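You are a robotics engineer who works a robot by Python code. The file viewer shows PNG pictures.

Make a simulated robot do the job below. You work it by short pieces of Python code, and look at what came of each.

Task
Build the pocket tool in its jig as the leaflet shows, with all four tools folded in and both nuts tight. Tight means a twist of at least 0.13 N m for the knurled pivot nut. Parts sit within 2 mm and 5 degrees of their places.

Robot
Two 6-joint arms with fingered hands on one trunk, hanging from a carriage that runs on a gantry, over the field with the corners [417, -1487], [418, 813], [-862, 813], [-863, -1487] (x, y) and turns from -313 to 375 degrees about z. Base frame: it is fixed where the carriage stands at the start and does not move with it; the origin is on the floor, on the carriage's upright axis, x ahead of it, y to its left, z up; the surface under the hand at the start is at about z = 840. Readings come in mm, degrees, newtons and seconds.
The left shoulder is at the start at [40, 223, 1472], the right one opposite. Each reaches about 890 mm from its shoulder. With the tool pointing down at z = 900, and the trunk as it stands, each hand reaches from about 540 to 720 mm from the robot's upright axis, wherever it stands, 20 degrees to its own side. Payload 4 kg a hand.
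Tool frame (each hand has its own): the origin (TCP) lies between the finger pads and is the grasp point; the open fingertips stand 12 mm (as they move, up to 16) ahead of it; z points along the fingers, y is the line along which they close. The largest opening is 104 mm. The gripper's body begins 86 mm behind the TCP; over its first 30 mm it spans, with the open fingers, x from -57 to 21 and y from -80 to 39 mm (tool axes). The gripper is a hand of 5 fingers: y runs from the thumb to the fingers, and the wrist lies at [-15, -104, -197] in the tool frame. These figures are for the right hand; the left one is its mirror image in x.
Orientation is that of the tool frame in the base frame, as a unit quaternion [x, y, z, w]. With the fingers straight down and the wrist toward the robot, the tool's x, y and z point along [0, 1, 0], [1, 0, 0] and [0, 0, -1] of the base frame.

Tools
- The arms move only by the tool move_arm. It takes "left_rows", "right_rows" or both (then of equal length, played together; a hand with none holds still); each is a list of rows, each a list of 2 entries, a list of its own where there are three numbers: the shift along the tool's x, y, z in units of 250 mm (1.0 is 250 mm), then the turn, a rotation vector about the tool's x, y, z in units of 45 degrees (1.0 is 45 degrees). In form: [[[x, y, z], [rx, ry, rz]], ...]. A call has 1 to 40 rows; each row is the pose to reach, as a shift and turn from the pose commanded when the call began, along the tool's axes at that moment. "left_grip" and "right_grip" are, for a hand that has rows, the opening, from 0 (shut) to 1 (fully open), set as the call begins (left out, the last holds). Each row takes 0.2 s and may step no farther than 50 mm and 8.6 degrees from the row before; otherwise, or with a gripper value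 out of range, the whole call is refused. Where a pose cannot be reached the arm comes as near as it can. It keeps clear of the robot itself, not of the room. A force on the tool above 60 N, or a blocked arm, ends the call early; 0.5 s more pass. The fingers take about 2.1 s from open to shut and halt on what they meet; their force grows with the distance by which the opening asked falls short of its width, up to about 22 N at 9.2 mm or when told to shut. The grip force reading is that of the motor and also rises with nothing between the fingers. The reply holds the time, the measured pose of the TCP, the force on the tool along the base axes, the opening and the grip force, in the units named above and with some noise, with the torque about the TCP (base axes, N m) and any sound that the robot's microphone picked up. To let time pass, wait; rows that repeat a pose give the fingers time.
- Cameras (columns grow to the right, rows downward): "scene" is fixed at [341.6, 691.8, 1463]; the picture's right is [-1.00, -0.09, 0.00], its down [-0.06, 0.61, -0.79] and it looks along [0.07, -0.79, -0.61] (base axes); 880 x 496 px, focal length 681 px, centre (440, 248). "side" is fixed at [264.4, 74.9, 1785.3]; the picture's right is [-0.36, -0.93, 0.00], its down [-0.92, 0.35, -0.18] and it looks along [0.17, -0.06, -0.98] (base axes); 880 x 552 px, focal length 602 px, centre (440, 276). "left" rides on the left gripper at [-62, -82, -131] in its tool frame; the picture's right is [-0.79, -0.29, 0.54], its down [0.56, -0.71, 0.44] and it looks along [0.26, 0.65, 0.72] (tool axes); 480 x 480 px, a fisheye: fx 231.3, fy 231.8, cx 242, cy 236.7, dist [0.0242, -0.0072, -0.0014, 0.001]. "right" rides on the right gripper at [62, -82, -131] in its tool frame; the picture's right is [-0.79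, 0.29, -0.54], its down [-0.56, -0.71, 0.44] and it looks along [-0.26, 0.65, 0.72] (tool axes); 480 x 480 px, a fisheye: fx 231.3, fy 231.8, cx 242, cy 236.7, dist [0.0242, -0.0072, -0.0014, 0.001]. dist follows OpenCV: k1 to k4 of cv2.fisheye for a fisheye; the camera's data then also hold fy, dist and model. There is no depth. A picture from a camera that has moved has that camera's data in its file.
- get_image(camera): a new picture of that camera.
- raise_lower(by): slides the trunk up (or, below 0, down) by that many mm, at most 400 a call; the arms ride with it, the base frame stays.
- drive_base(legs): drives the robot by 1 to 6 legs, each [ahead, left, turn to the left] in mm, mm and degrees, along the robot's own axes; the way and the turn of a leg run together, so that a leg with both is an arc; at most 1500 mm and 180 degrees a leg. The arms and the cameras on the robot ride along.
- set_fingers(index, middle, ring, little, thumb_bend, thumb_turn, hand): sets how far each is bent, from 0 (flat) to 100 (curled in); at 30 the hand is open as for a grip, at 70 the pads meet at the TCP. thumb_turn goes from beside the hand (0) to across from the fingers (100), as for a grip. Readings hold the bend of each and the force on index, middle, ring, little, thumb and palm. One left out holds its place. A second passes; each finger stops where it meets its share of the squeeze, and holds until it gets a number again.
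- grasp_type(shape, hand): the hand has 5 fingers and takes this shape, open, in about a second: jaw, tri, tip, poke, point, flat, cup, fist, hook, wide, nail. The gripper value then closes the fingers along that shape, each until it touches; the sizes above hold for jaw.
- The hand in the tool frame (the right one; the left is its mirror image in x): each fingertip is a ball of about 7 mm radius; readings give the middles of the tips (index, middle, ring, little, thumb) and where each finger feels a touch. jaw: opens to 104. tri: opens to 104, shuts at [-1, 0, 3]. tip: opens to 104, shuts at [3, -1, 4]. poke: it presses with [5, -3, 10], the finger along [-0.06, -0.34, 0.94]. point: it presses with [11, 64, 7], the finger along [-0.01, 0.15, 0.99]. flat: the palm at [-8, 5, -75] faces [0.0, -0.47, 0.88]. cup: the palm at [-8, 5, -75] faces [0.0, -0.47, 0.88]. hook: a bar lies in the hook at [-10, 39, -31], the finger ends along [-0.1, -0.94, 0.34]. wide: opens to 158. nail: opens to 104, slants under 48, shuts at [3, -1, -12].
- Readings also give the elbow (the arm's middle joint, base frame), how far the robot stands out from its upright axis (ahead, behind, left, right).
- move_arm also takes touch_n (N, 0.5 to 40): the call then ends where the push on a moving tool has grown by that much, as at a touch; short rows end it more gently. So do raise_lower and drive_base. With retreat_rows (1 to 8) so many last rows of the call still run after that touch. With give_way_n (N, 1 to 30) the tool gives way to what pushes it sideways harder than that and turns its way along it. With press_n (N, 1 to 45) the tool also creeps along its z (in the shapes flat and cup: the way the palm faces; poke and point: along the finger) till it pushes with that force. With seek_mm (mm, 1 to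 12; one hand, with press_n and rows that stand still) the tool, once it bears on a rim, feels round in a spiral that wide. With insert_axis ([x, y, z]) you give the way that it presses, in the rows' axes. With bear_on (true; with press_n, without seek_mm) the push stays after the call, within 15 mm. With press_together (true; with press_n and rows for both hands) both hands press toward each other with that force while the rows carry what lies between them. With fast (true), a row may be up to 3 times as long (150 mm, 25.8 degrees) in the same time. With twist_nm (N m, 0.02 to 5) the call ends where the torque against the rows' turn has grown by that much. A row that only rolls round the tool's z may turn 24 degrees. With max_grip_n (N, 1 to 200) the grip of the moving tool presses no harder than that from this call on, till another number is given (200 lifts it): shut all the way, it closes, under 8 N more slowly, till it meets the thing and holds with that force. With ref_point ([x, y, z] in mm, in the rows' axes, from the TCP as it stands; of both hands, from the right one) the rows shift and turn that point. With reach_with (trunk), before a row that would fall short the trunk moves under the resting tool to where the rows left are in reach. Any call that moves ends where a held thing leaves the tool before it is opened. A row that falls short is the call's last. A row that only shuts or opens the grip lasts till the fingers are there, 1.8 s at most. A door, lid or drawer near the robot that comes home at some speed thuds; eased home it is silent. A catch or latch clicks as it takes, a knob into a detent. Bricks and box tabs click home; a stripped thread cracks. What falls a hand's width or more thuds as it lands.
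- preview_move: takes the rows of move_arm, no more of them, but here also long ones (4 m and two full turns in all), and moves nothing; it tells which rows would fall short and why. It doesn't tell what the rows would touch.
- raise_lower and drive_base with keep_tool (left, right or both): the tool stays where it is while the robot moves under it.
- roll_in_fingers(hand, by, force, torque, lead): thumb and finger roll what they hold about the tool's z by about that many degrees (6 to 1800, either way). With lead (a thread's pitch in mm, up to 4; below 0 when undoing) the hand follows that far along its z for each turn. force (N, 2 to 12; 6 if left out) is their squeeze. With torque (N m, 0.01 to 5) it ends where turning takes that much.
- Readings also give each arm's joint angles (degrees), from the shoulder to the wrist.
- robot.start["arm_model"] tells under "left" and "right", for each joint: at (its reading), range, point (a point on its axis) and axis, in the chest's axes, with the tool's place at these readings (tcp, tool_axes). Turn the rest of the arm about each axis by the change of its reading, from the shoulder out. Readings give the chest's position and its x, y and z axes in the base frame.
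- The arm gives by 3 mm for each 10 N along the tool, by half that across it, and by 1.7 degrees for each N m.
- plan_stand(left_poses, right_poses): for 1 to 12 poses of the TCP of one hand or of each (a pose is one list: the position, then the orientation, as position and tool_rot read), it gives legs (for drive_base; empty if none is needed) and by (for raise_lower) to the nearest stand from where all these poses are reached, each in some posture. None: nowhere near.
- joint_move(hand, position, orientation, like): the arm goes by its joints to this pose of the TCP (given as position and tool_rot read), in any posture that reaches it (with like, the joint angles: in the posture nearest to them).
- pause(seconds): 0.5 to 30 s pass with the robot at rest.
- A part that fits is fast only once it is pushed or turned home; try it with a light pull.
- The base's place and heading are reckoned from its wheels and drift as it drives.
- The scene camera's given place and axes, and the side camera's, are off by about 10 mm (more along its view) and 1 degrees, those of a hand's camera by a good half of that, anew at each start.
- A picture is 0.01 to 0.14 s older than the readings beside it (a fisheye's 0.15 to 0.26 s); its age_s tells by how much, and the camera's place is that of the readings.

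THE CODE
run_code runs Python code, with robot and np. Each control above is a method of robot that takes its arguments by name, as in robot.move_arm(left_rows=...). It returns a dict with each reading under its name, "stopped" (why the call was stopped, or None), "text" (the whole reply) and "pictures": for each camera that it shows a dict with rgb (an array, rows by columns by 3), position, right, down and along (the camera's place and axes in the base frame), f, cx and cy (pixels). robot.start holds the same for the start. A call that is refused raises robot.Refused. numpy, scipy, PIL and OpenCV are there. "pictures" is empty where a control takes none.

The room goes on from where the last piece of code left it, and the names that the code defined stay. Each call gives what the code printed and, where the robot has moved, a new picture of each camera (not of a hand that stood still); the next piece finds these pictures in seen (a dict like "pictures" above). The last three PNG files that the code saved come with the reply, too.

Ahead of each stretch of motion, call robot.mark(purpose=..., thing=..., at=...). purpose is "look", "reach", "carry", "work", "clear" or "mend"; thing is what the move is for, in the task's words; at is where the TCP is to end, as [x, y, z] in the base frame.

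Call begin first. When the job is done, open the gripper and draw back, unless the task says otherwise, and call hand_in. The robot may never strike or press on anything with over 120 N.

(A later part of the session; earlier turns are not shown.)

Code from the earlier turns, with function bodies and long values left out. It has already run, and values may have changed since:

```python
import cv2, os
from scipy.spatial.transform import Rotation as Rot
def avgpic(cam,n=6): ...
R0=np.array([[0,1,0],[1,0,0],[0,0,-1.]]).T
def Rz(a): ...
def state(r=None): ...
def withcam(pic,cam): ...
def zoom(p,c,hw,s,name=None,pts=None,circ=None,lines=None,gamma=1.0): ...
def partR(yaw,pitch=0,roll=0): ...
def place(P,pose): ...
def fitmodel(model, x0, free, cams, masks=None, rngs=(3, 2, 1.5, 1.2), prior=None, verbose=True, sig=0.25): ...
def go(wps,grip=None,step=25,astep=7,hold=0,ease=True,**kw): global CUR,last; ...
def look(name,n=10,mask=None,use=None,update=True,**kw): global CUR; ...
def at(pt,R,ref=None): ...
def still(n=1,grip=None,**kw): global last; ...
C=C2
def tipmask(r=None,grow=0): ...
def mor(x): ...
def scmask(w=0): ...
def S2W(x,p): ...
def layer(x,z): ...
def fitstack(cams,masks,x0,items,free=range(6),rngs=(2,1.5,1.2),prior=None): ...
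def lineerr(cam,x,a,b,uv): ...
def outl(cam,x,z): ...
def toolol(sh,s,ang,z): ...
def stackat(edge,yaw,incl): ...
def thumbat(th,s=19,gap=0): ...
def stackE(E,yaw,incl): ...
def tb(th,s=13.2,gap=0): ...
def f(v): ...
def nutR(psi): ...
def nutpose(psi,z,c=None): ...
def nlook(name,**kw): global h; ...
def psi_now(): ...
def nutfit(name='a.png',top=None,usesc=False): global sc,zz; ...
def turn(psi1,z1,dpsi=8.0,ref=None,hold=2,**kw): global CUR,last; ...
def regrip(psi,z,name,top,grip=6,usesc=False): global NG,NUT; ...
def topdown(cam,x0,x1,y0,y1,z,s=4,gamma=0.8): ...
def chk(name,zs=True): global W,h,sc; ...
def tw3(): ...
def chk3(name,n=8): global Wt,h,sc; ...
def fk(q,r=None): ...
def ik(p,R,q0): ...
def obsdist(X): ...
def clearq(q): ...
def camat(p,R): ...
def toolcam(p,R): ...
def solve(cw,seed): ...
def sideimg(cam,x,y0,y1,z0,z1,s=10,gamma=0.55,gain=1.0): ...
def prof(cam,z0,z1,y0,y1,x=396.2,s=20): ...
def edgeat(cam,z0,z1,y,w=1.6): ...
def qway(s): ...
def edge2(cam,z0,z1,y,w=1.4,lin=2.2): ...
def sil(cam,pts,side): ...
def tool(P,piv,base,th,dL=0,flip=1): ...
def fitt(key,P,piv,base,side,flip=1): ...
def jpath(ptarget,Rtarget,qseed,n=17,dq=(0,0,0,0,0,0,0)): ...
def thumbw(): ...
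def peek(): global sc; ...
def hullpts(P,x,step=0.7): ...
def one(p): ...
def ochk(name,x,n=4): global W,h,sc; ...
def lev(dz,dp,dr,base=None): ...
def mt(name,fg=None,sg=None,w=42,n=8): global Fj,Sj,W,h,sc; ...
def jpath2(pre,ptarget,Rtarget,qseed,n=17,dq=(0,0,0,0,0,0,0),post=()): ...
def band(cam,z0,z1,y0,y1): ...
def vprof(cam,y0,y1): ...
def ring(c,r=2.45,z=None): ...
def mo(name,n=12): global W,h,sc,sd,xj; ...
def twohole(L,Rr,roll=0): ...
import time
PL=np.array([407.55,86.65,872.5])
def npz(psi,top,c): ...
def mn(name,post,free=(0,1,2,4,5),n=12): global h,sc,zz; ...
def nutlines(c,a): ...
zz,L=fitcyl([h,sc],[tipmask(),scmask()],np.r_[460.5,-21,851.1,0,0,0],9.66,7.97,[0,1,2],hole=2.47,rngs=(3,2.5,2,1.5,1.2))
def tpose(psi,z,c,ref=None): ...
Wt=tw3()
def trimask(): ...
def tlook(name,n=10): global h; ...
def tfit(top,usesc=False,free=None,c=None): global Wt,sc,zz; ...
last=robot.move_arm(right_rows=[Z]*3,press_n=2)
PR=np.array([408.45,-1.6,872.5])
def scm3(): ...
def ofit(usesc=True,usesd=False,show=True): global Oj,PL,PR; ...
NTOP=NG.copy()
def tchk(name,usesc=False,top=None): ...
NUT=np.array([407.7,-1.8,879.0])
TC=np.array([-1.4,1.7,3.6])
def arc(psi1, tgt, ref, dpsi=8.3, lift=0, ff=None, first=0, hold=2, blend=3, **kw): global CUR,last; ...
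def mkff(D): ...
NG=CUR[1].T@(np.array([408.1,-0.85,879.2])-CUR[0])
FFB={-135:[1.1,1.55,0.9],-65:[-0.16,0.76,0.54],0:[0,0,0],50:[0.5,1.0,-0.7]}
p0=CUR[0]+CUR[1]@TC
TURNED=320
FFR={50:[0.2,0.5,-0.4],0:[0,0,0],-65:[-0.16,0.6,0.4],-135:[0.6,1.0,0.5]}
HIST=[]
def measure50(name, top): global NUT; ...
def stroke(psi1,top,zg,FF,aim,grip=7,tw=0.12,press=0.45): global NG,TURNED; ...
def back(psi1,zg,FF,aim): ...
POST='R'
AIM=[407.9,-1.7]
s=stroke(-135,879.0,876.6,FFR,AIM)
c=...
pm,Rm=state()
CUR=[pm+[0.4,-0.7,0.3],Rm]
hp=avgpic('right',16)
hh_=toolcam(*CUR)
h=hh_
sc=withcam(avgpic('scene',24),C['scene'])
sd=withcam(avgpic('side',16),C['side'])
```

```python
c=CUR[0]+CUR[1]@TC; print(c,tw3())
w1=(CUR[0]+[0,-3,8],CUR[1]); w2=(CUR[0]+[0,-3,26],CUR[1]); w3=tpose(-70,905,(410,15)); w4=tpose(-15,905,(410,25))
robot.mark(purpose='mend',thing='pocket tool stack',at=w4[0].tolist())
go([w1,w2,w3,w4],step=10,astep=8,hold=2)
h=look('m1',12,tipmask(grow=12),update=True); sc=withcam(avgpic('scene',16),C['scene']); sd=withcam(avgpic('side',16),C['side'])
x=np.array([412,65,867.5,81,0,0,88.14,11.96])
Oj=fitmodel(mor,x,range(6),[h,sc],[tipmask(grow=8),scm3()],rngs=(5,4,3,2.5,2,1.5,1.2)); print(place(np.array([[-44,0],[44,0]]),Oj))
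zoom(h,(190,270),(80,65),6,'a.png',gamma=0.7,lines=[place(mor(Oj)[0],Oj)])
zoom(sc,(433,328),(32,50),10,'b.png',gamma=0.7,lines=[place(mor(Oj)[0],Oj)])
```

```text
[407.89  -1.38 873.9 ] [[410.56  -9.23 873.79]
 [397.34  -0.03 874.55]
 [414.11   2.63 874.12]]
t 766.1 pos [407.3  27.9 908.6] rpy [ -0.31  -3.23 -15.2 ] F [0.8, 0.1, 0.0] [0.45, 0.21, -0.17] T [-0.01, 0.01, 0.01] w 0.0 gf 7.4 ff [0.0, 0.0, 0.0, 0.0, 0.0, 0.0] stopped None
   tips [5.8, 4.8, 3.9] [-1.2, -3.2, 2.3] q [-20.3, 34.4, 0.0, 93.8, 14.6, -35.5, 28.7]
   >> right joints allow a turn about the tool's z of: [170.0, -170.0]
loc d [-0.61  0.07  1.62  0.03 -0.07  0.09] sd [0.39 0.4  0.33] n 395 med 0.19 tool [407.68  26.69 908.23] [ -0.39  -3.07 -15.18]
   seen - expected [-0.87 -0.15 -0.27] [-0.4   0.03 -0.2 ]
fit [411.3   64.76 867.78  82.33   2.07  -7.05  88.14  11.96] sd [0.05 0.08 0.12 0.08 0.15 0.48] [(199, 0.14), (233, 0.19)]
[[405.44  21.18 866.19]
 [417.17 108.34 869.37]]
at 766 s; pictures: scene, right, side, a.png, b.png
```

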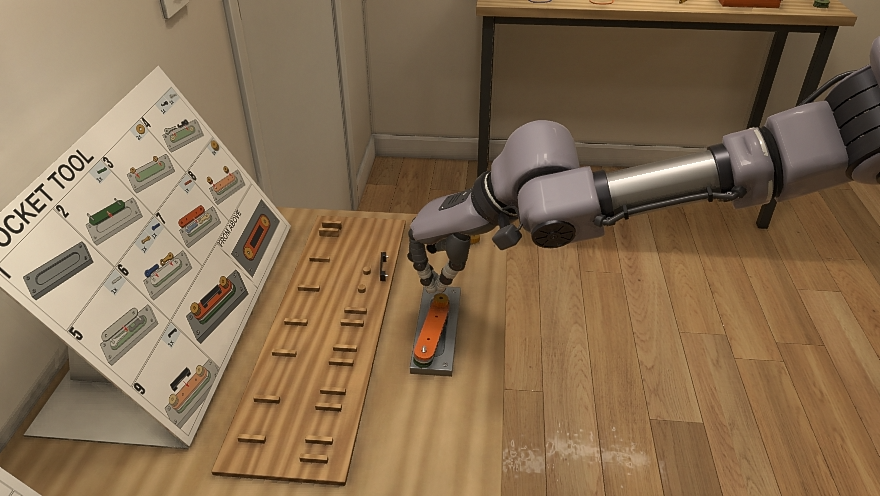

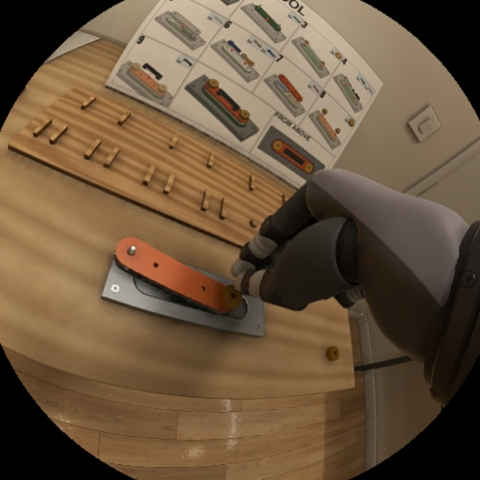

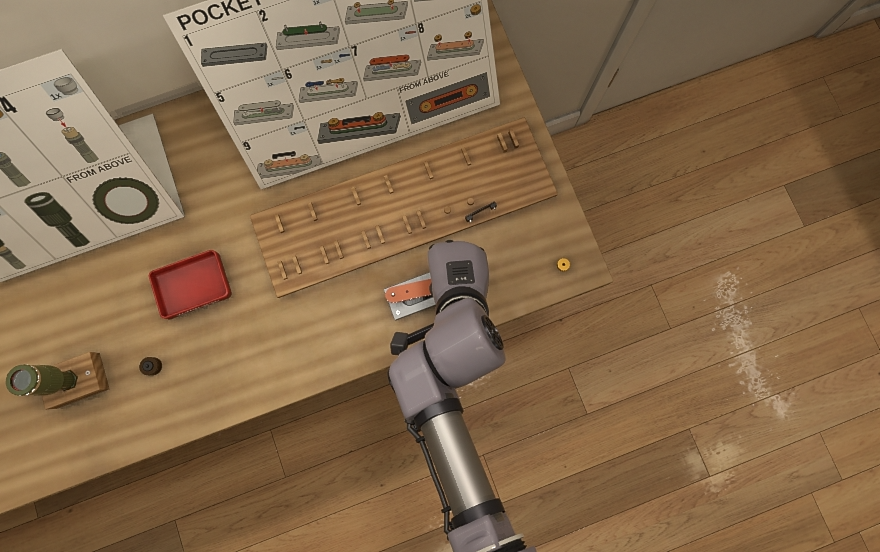

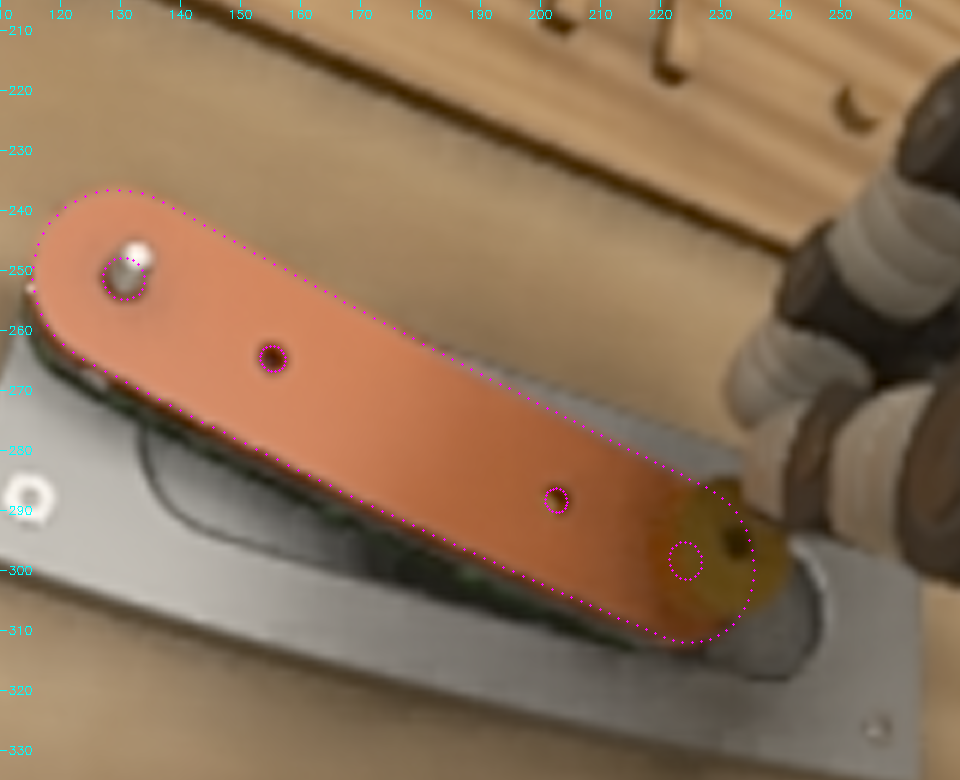

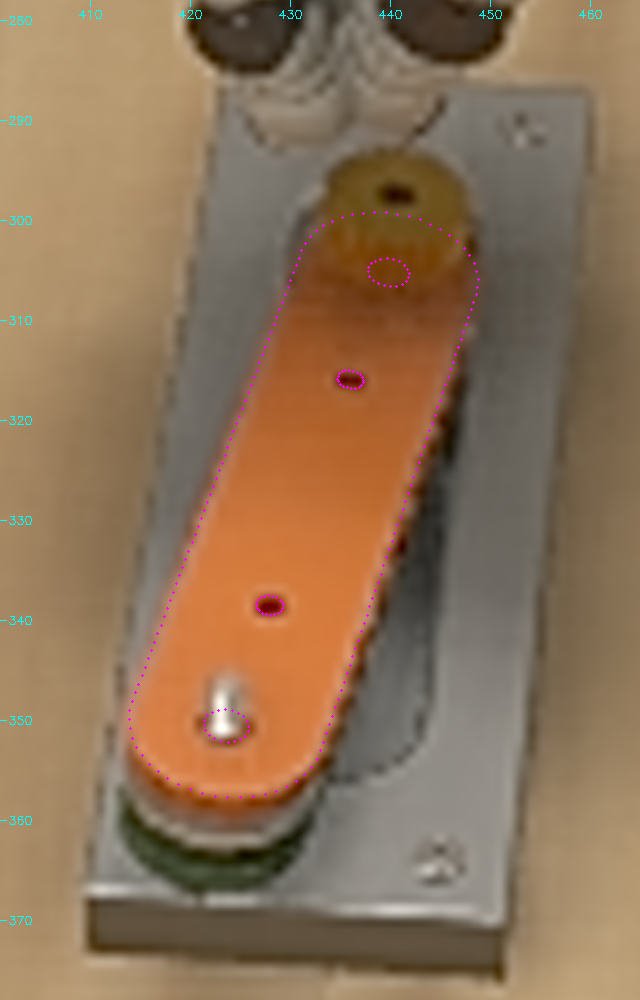

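```python
Rc=Rz(0)@R0; FM=np.array([-2.0,22.9,4.3])   # middle between index and middle finger balls at opening 31
w1=at([438.6,80,893],Rc,ref=FM); w2=at([438.6,93,877],Rc,ref=FM)
robot.mark(purpose='mend',thing='pocket tool stack',at=at([427,93,860.8],Rc,ref=FM)[0].tolist())
go([w1,w2],grip=32/104,step=10,hold=2)
def ofit6(name,x=None,free=range(6),rngs=(3,2.5,2,1.5,1.2)):
    global h,sc,Oj,Wt
    big=cv2.dilate(trimask().astype(np.uint8),np.ones((7,7),np.uint8))>0
    h=look(name,10,tipmask()|big); sc=withcam(avgpic('scene',12),C['scene'])
    Oj=fitmodel(mor,Oj if x is None else x,free,[h,sc],[tipmask()|big,scm3()],rngs=rngs); print('   holes',place(np.array([[-44,0],[44,0]]),Oj).round(1).tolist())
    Wt=tw3(); Rp=partR(*Oj[3:6]); print('   tips',Wt.round(1).tolist(),'local',((Wt-Oj[:3])@Rp).round(1).tolist())
    zoom(h,(240,280),(75,55),7,'a.png',gamma=0.7,lines=[place(mor(Oj)[0],Oj)],circ=[(Wt[0],7),(Wt[1],7),(Wt[2],8)])
    zoom(sc,(433,328),(36,50),10,'b.png',gamma=0.7,lines=[place(mor(Oj)[0],Oj)],circ=[(Wt[0],7),(Wt[1],7),(Wt[2],8)])
ofit6('m2')
```

```text
t 768.4 pos [415.3  96.1 882. ] rpy [0.24 0.08 0.  ] F [-0.1, 0.3, -0.4] [0.22, 0.08, -0.1] T [0.01, 0.06, 0.02] w 30.7 gf 0.0 ff [0.0, 0.0, 0.0, 0.0, 0.1, 0.1] stopped None
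   tips [8.1, 22.7, 3.6] [-0.2, -23.7, 2.7] q [-15.8, 27.1, 0.0, 94.2, 25.6, -41.0, 2.0]
   >> right joints allow a turn about the tool's z of: [180.0, -160.0]
loc d [ 0.49  0.3   1.35 -0.03  0.03 -0.07] sd [0.34 0.31 0.21] n 328 med 0.15 tool [415.71  94.49 880.94] [0.21 0.13 0.02]
   seen - expected [ 0.01 -0.51 -0.36] [0.21 0.13 0.02]
fit [411.21  64.81 867.6   82.45   2.38  -4.98  88.14  11.96] sd [0.08 0.13 0.19 0.13 0.17 0.58] [(91, 0.12), (168, 0.18)]
   holes [[405.4, 21.2, 865.8], [417.0, 108.4, 869.4]]
   tips [[439.4, 102.6, 877.3], [439.0, 84.4, 876.1], [393.0, 94.3, 878.3]] local [[41.5, -23.6, 6.0], [23.4, -25.5, 5.4], [27.3, 21.0, 11.4]]
at 768 s; pictures: scene, right, side, a.png, b.png
```

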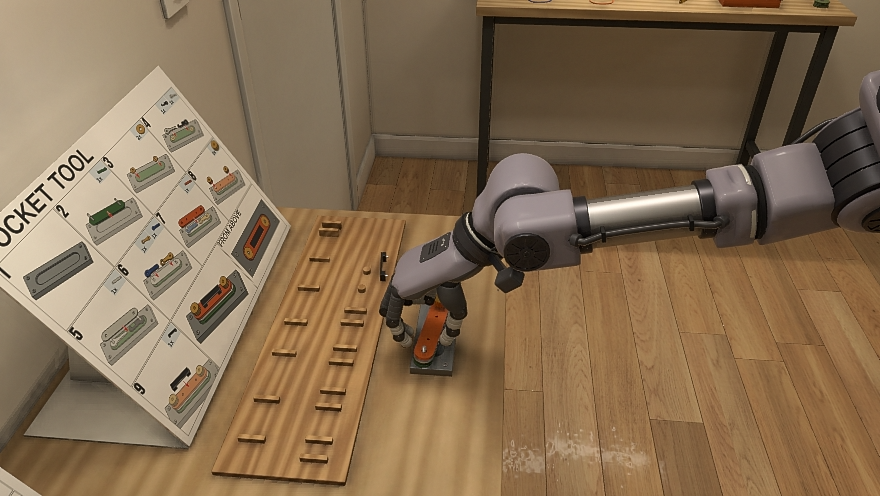

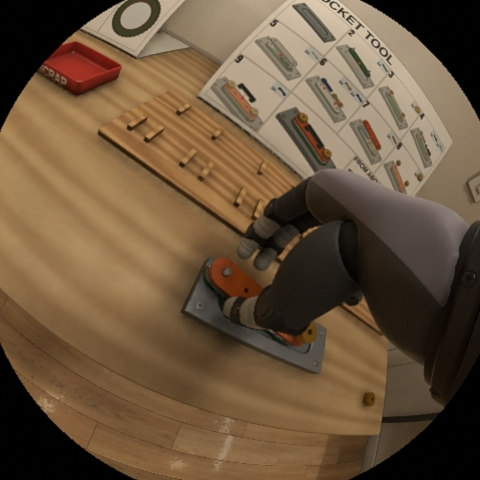

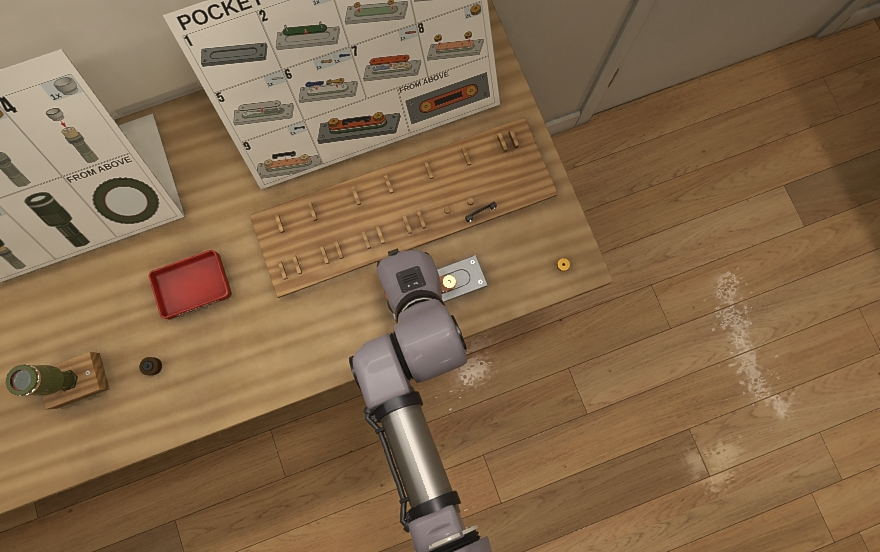

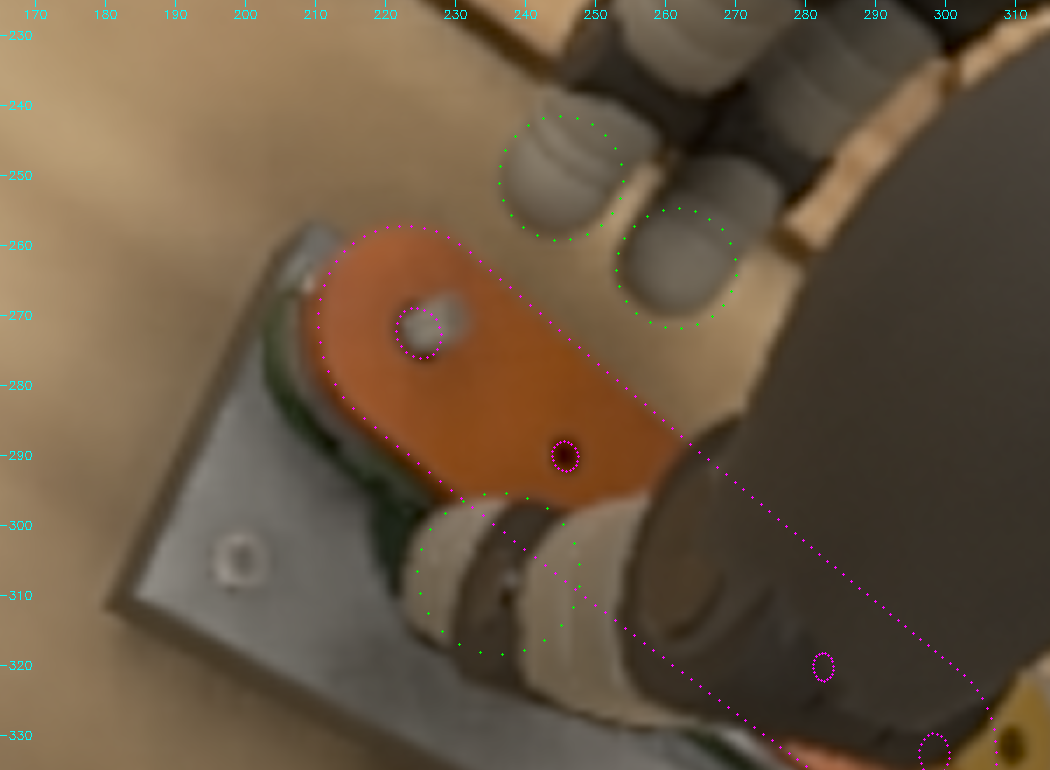

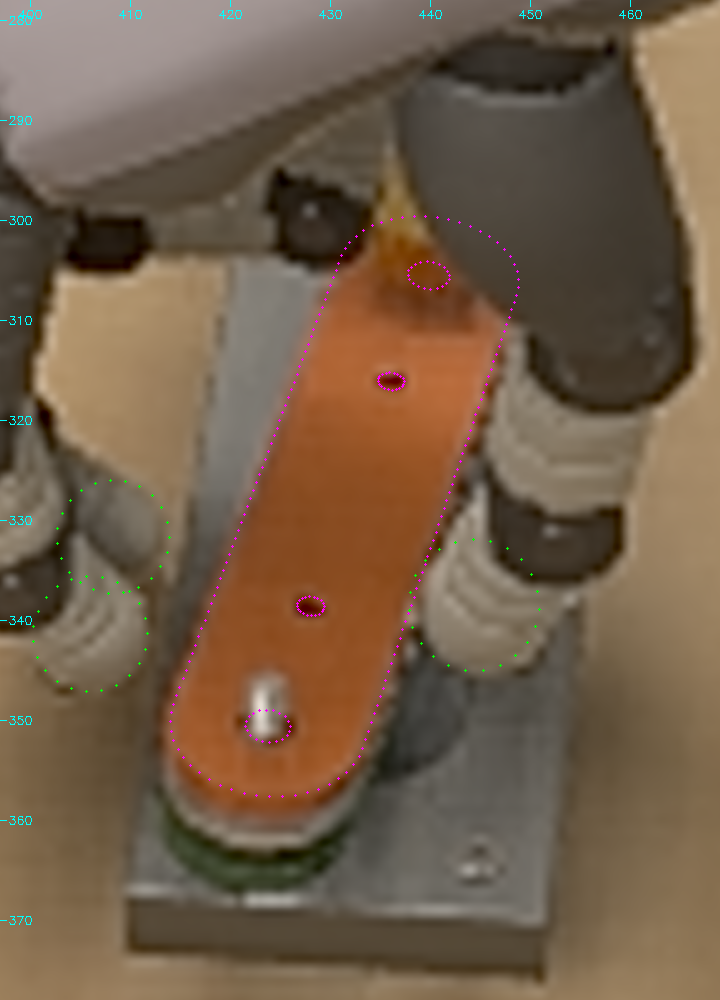

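```python
p1=CUR[0]+[-0.5,0,-15.7]; p2=p1+[-10.6,0,0]
go([(p1,Rc)],step=5,touch_n=2)
if not last['stopped']: go([(p2,Rc)],step=1.8,hold=2,touch_n=2)
x=Oj.copy(); x[:6]=[408,64.8,866.5,89,1.8,0]
ofit6('m3',x,rngs=(5,4,3,2.5,2,1.5,1.2))
```

```text
t 769.9 pos [416.   98.5 866.1] rpy [0.24 0.08 0.  ] F [0.2, 0.0, 0.1]  T [0.02, 0.03, -0.02] w 30.7 gf 0.0 ff [0.1, 0.0, 0.0, 0.0, 0.1, 0.0] stopped None
   tips [8.1, 22.7, 3.6] [-0.2, -23.7, 2.7] q [-14.7, 25.5, 0.0, 91.0, 25.8, -39.3, -0.3]
   >> right joints allow a turn about the tool's z of: [180.0, -150.0]
t 771.8 pos [405.   96.8 864. ] rpy [0.24 0.08 0.  ] F [0.0, 0.4, 0.2] [-0.21, -0.11, -0.24] T [0.01, -0.02, 0.03] w 30.8 gf 0.1 ff [0.0, 0.0, 0.0, 0.0, 0.0, 0.0] stopped None
   tips [7.5, 23.5, 4.0] [-0.2, -23.7, 2.7] q [-16.6, 26.1, 0.0, 92.2, 25.7, -38.4, 0.6]
   >> right joints allow a turn about the tool's z of: [180.0, -150.0]
loc d [ 0.64 -0.24  0.48 -0.15  0.06 -0.03] sd [0.31 0.3  0.24] n 264 med 0.17 tool [404.96  95.   864.92] [ 0.22  0.17 -0.  ]
   seen - expected [ 0.35  0.51 -0.31] [ 0.22  0.17 -0.  ]
fit [408.5   64.73 866.63  87.93   3.15  -2.42  88.14  11.96] sd [0.08 0.16 0.2  0.19 0.17 1.04] [(62, 0.18), (159, 0.27)]
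   holes [[406.9, 20.8, 864.2], [410.1, 108.6, 869.1]]
   tips [[429.5, 102.5, 860.9], [428.3, 84.9, 860.1], [382.3, 94.8, 862.3]] local [[38.1, -19.2, -8.7], [20.5, -18.7, -8.5], [28.8, 27.5, -4.8]]
at 772 s; pictures: scene, right, side, a.png, b.png
```

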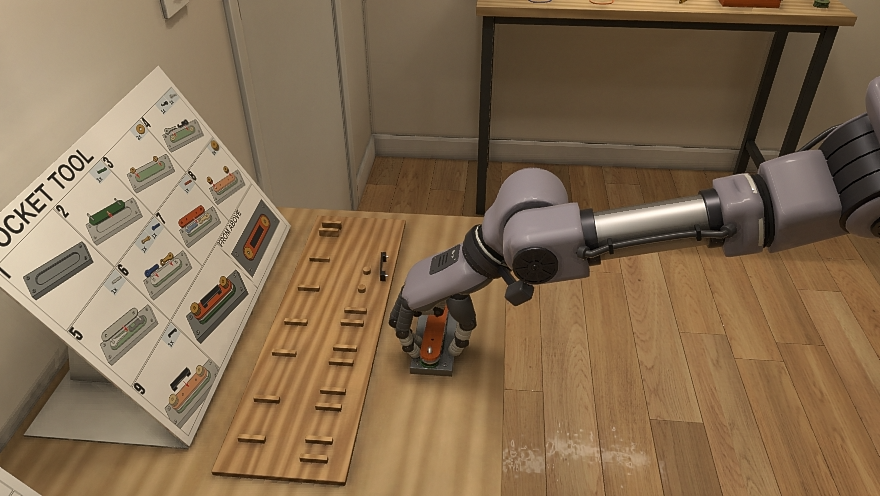

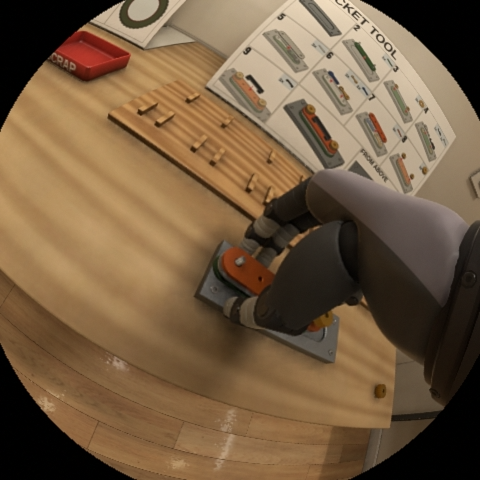

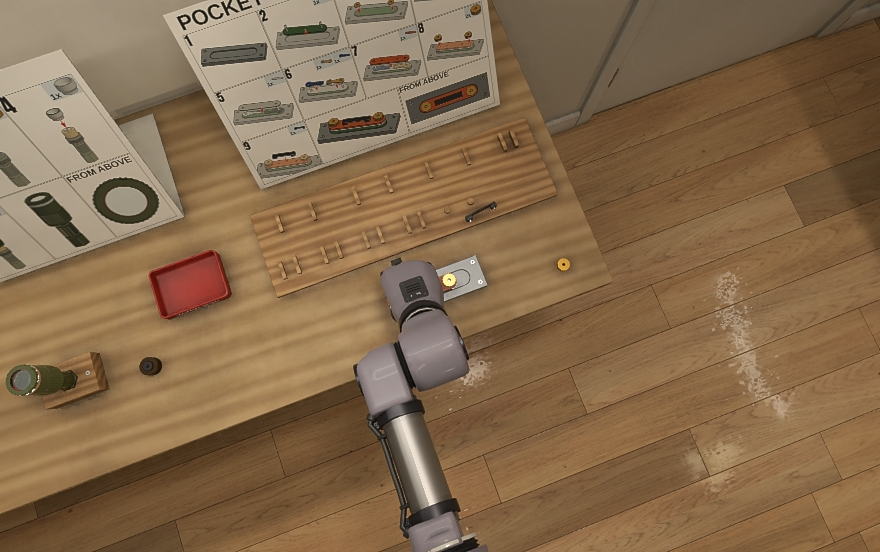

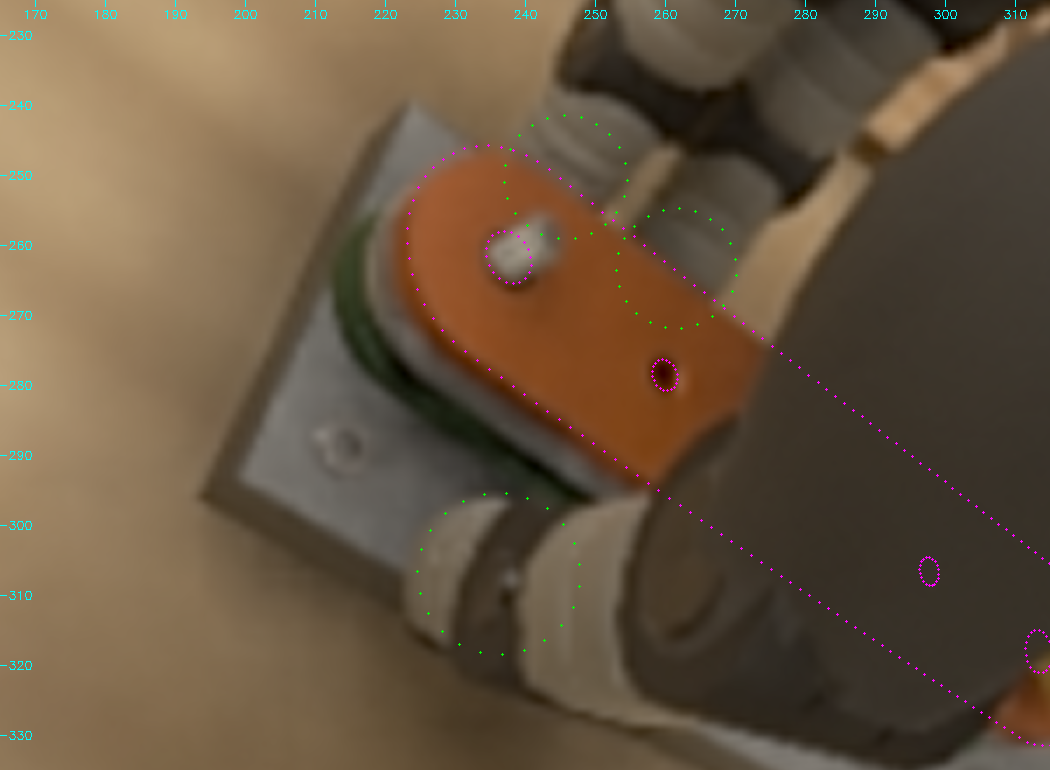

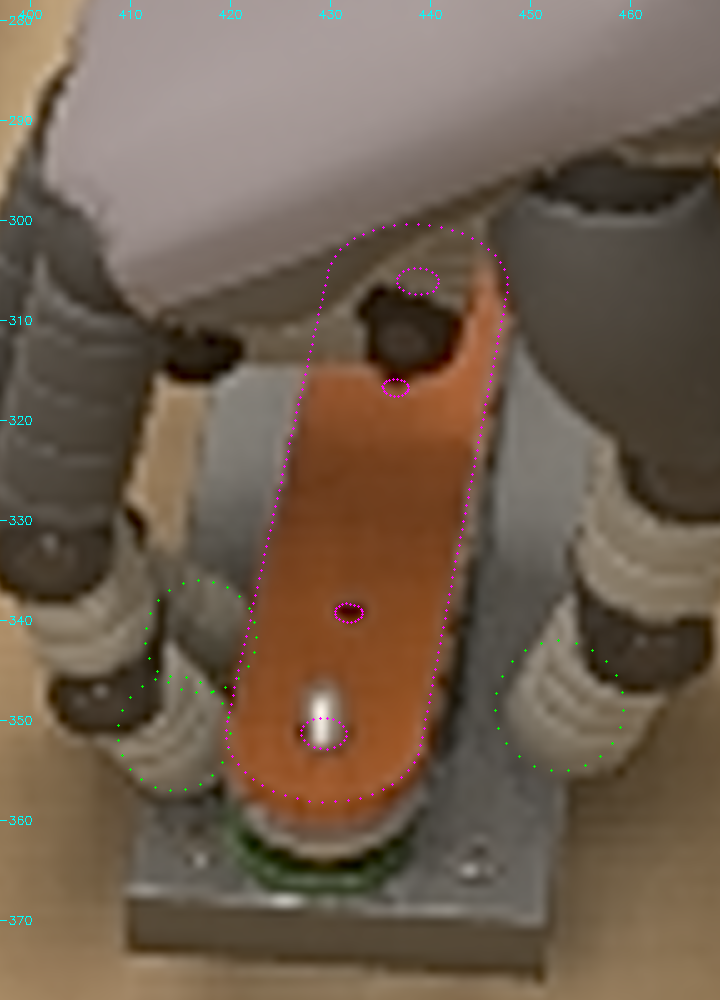

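```python
p1=CUR[0]+[-2.3,0,0]
go([(p1,Rc)],step=1.2,hold=2,touch_n=2)
w1=(CUR[0]+[2.5,0,3],Rc); w2=(CUR[0]+[3,0,24],Rc); w3=tpose(0,896,(407.5,50)); w4=tpose(0,890,(407.3,20.3))
robot.mark(purpose='mend',thing='knurled pivot nut',at=tpose(0,878,(407.3,20.3))[0].tolist())
go([w1,w2,w3,w4],step=10,hold=2)
x=Oj.copy(); x[:6]=[408,64.8,866.5,89.5,2,0]
ofit6('m4',x,rngs=(3,2.5,2,1.5,1.2))
c=place(np.array([[-44,0]]),Oj)[0]+partR(*Oj[3:6])[:,2]*13.8; tfit(c[2],usesc=True,c=c)
```

```text
t 773.0 pos [401.5  96.3 864.9] rpy [-0.08 -0.24  0.  ] F [0.7, 0.1, 0.6] [0.21, -0.27, -0.2] T [-0.03, 0.0, -0.01] w 30.8 gf 0.1 ff [0.0, 0.0, 0.0, 0.0, 0.1, 0.0] stopped None
   tips [7.5, 23.5, 4.0] [-0.2, -23.7, 2.7] q [-17.2, 26.1, 0.0, 92.4, 25.2, -37.7, 0.8]
   >> right joints allow a turn about the tool's z of: [180.0, -160.0]
t 776.0 pos [404.2  22.4 895.2] rpy [-0.09 -3.32  0.16] F [0.4, -0.4, -0.3] [-0.12, -0.23, -0.06] T [0.0, -0.01, -0.01] w 30.8 gf 0.1 ff [0.0, 0.0, 0.1, 0.0, 0.1, 0.1] stopped None
   tips [7.5, 23.5, 4.0] [-0.2, -23.7, 2.7] q [-19.6, 38.8, 0.0, 90.6, 38.8, -30.5, -0.3]
   >> right joints allow a turn about the tool's z of: [190.0, -150.0]
loc d [ 0.5   0.49 -0.36  0.03 -0.03 -0.02] sd [0.44 0.33 0.36] n 393 med 0.15 tool [404.46  21.75 895.23] [-0.23 -3.26  0.02]
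   seen - expected [-0.95  0.05  1.72] [-0.23 -0.26  0.01]
fit [406.86  64.1  867.26  90.15   1.84   0.03  88.14  11.96] sd [0.05 0.07 0.09 0.09 0.14 0.29] [(199, 0.12), (224, 0.2)]
   holes [[407.0, 20.1, 865.9], [406.7, 108.1, 868.7]]
   tips [[429.1, 29.2, 892.6], [428.0, 11.6, 891.9], [382.0, 21.5, 891.2]] local [[-34.1, -22.2, 26.4], [-51.7, -21.0, 26.3], [-41.7, 25.0, 25.3]]
cyl [407.41  19.78 878.99   0.     0.     0.     9.66   7.97   2.47] sd [0.09 0.1  0.14] [(103, 0.19), (120, 0.18)]
   tips-nut [[21.7, 9.5, 13.6], [20.6, -8.1, 12.9], [-25.5, 1.8, 12.3]] nut in tool [-1.9   2.01 16.39]
at 776 s; pictures: scene, right, side, a.png, b.png
```

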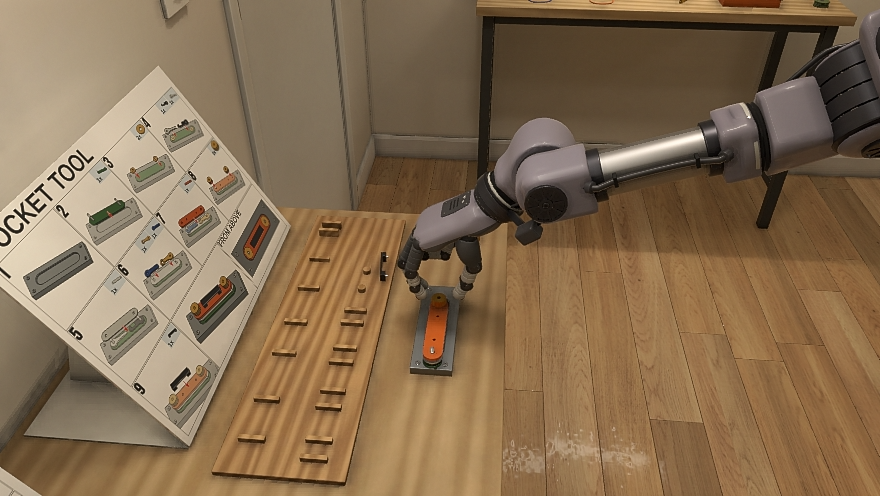

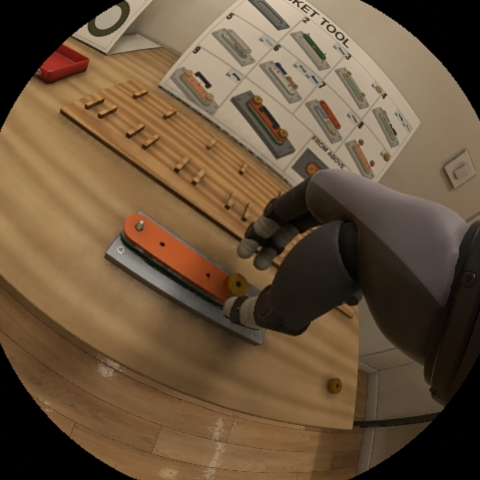

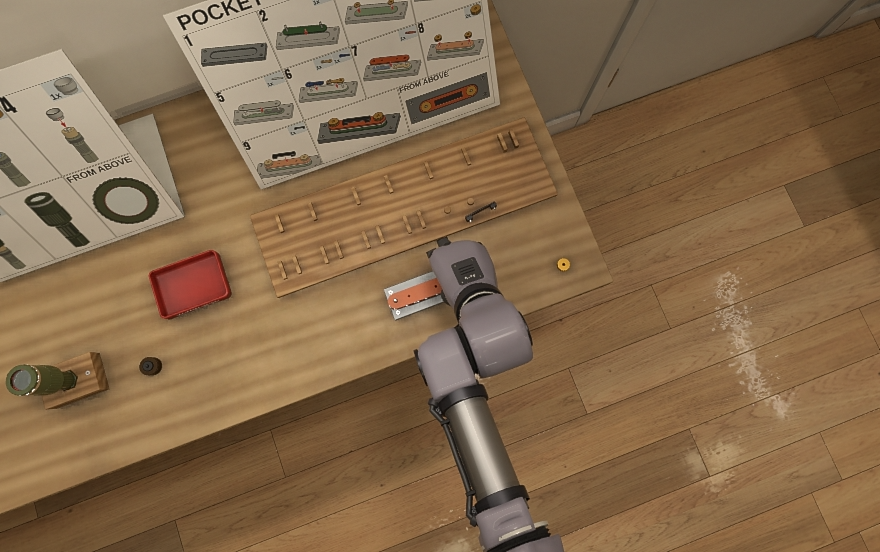

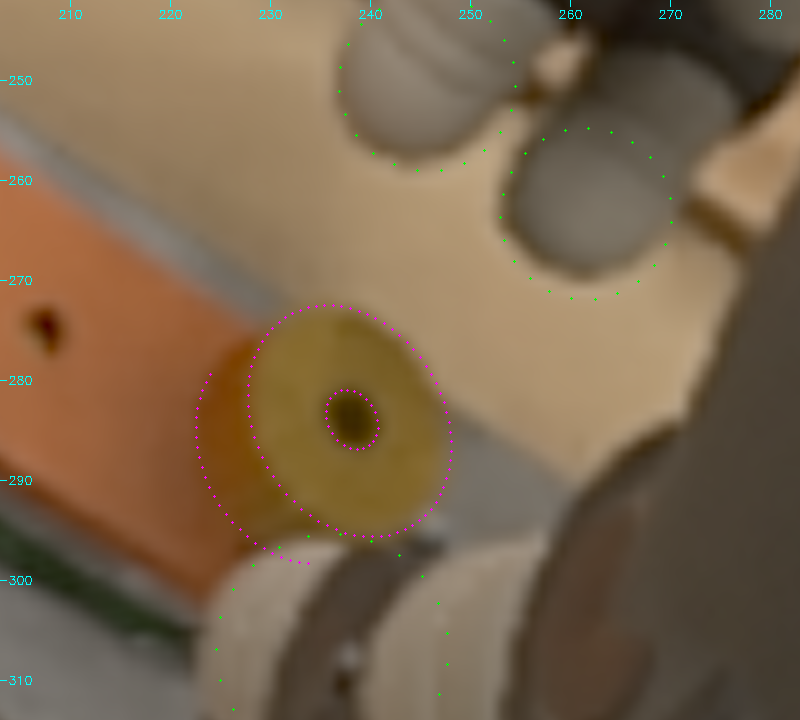

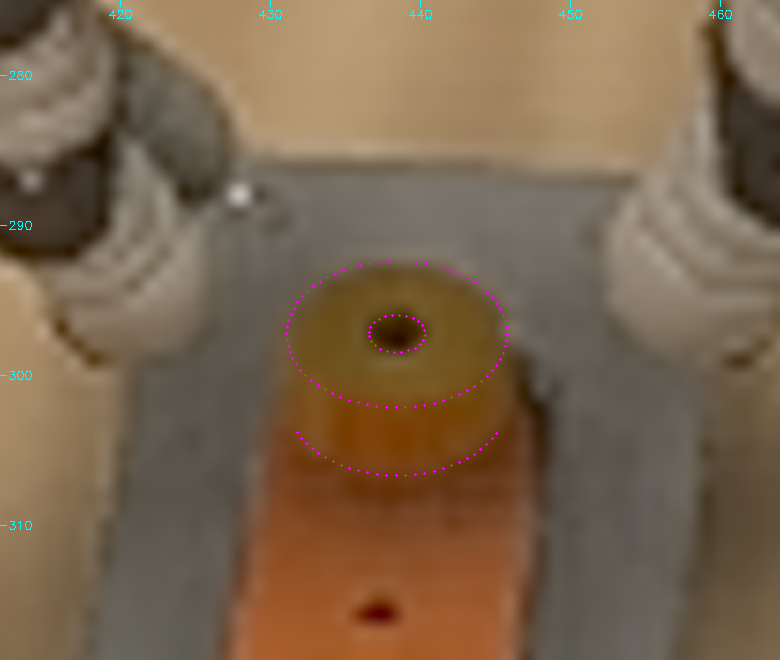

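```python
NUT=zz[:3].copy()
go([tpose(0,878.2,NUT)],step=4.5,hold=2,touch_n=2)
tlook('m5'); c=CUR[0]+CUR[1]@TC; print('centre',c); tfit(879.0,usesc=True,c=NUT); NUT=zz[:3].copy()
err=np.r_[NUT[:2],NUT[2]-0.9]-c; print('err',err)
if np.abs(err).max()>0.8: go([tpose(0,NUT[2]-0.9,NUT)],step=2)
still(3,grip=0.0,max_grip_n=5); print(last['right_fingertips'])
tlook('m6'); tfit(879.0,usesc=True,c=NUT)
```

```text
t 777.6 pos [406.6  24.3 880.7] rpy [-0.08 -2.84  0.08] F [0.9, 0.2, -0.9] [0.34, -0.05, -0.44] T [0.02, 0.04, 0.0] w 30.8 gf 0.0 ff [0.0, 0.1, 0.0, 0.0, 0.0, 0.1] stopped None
   tips [7.5, 23.5, 4.0] [-0.2, -23.7, 2.7] q [-17.5, 36.8, 0.0, 87.6, 39.8, -30.8, -3.9]
   >> right joints allow a turn about the tool's z of: [190.0, -140.0]
loc d [-0.23 -0.1  -0.46  0.02 -0.05  0.13] sd [0.44 0.31 0.37] n 354 med 0.22 tool [406.17  21.96 881.04] [-0.2  -2.68  0.04]
   seen - expected [ 0.65  0.78 -0.67] [-0.2   0.32  0.03]
centre [408.03  20.55 877.53]
cyl [407.41  19.84 879.06   0.     0.     0.     9.66   7.97   2.47] sd [0.09 0.1  0.14] [(119, 0.21), (117, 0.15)]
   tips-nut [[23.4, 9.6, -0.9], [22.3, -8.0, -1.6], [-23.8, 1.9, -1.8]] nut in tool [-2.12  1.15  2.05]
err [-0.62 -0.71  0.63]
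t 779.3 pos [406.2  24.4 880.9] rpy [-0.08 -2.84  0.08] F [-0.4, 0.3, -0.4] [0.24, 0.0, 0.19] T [0.0, -0.01, -0.03] w 11.8 gf 4.4 ff [1.6, 2.1, 0.1, 0.0, 3.2, 0.0] stopped None
   tips [7.6, 12.9, 3.5] [0.3, -14.5, 3.6] q [-17.6, 36.9, 0.0, 87.7, 39.7, -30.7, -3.7]
   >> right joints allow a turn about the tool's z of: [190.0, -140.0]
   touch [[3.7, 6.8, 4.4], [-9.1, 8.8, 3.7], None, None, [-0.8, -8.5, 2.7]]
[[7.6, 12.9, 3.5], [-9.9, 13.7, 3.7], [-26.1, -7.7, -60.3], [-42.1, -8.6, -65.4], [0.3, -14.5, 3.6]]
loc d [-0.45  0.33 -0.31 -0.   -0.03  0.18] sd [0.45 0.31 0.38] n 359 med 0.23 tool [405.49  22.1  880.85] [-0.21 -2.69  0.08]
   seen - expected [-0.68  0.14 -0.19] [-0.01 -0.01  0.04]
cyl [406.96  19.57 879.1    0.     0.     0.     9.66   7.97   2.47] sd [0.12 0.13 0.18] [(59, 0.18), (82, 0.14)]
   tips-nut [[12.6, 10.1, -1.1], [13.4, -7.4, -1.2], [-14.8, 2.8, -2.5]] nut in tool [-2.53  1.38  1.83]
at 779 s; pictures: scene, right, side, a.png, b.png
```

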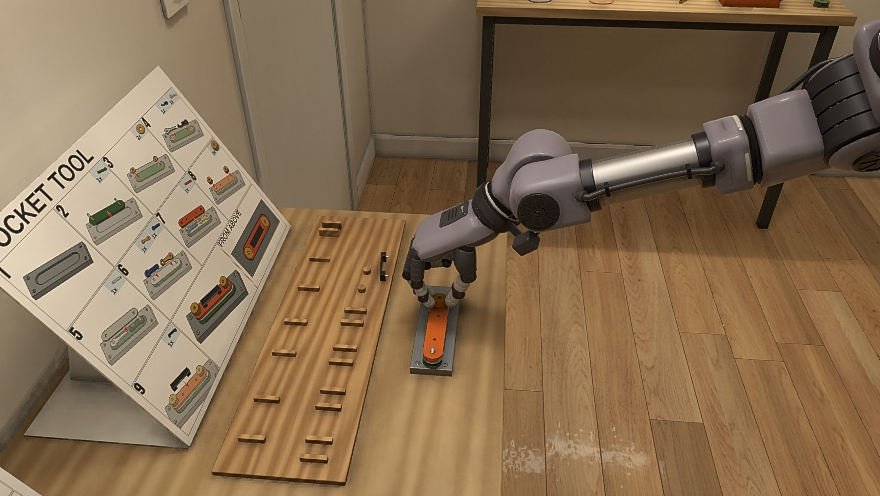

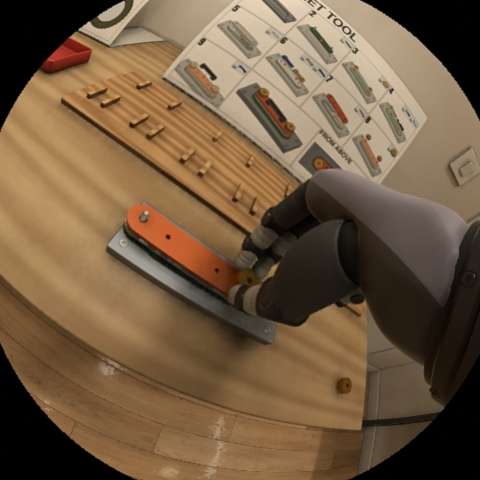

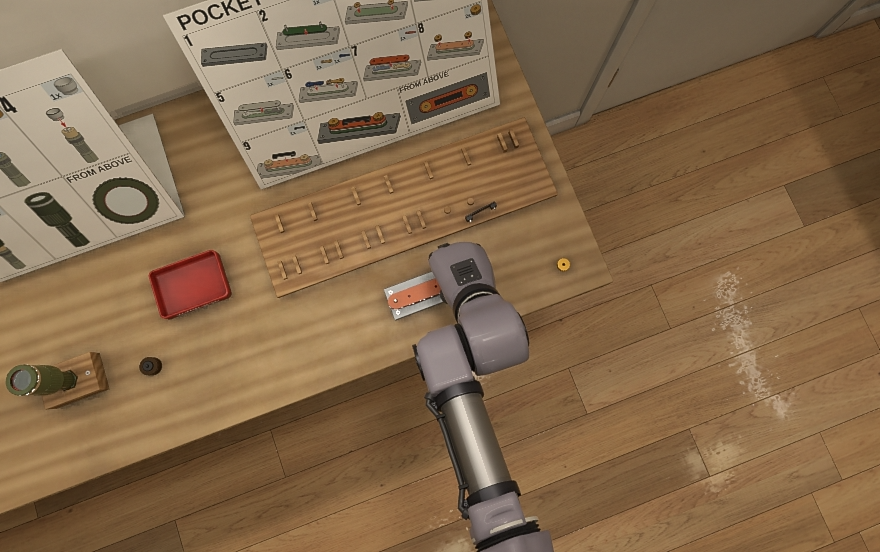

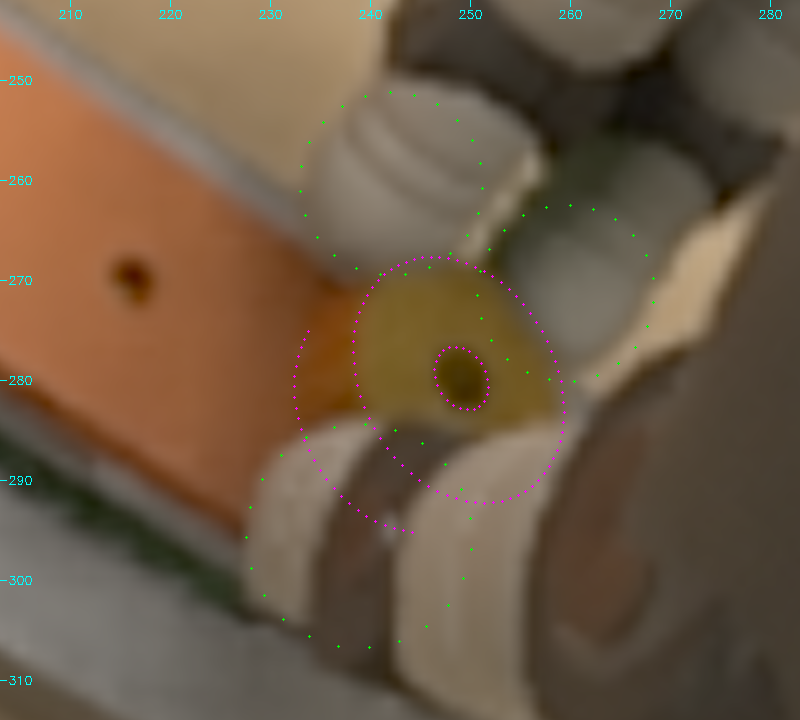

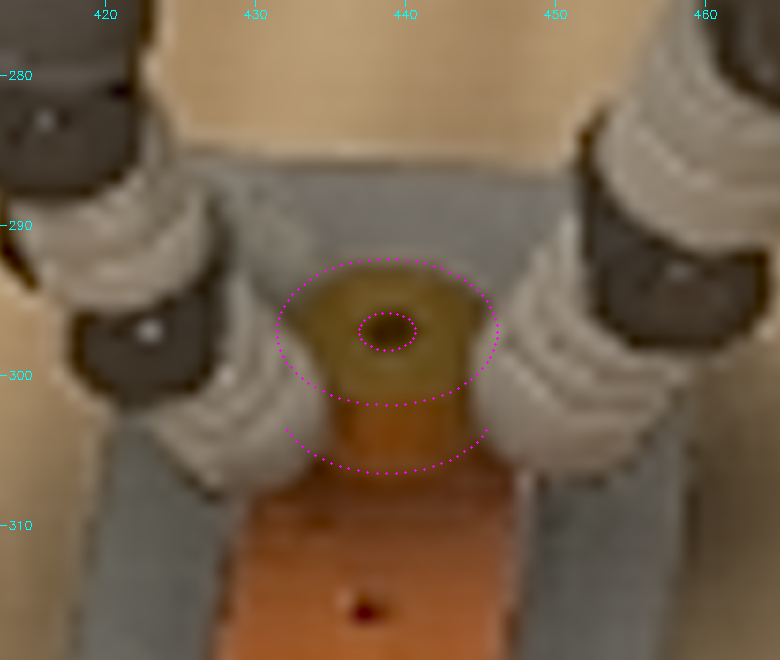

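```python
import inspect
from PIL import Image
print(POST,TURNED,AIM,HIST,PR,PL,NUT,TC,NTOP,zz,Oj)
sc=withcam(avgpic('scene',12),C['scene'])
zoom(sc,(433,328),(60,70),7,'b.png',gamma=0.7)
hh=avgpic('right',8)
zoom(hh,(240,270),(140,110),3,'a.png',gamma=0.7)
sd=avgpic('side',8)
Image.fromarray(np.clip(sd['rgb'],0,255).astype(np.uint8)).save('c.png')
```

```text
R 502 [407.9, -1.7] [] [407.21  -1.79 872.5 ] [408.2  86.2 872.5] [407.41  19.84 879.06] [-1.4  1.7  3.6] [-1.19  2.11  1.98] [406.96  19.57 879.1    0.     0.     0.     9.66   7.97   2.47] [406.86  64.1  867.26  90.15   1.84   0.03  88.14  11.96]
at 779 s; pictures: b.png, a.png, c.png
```

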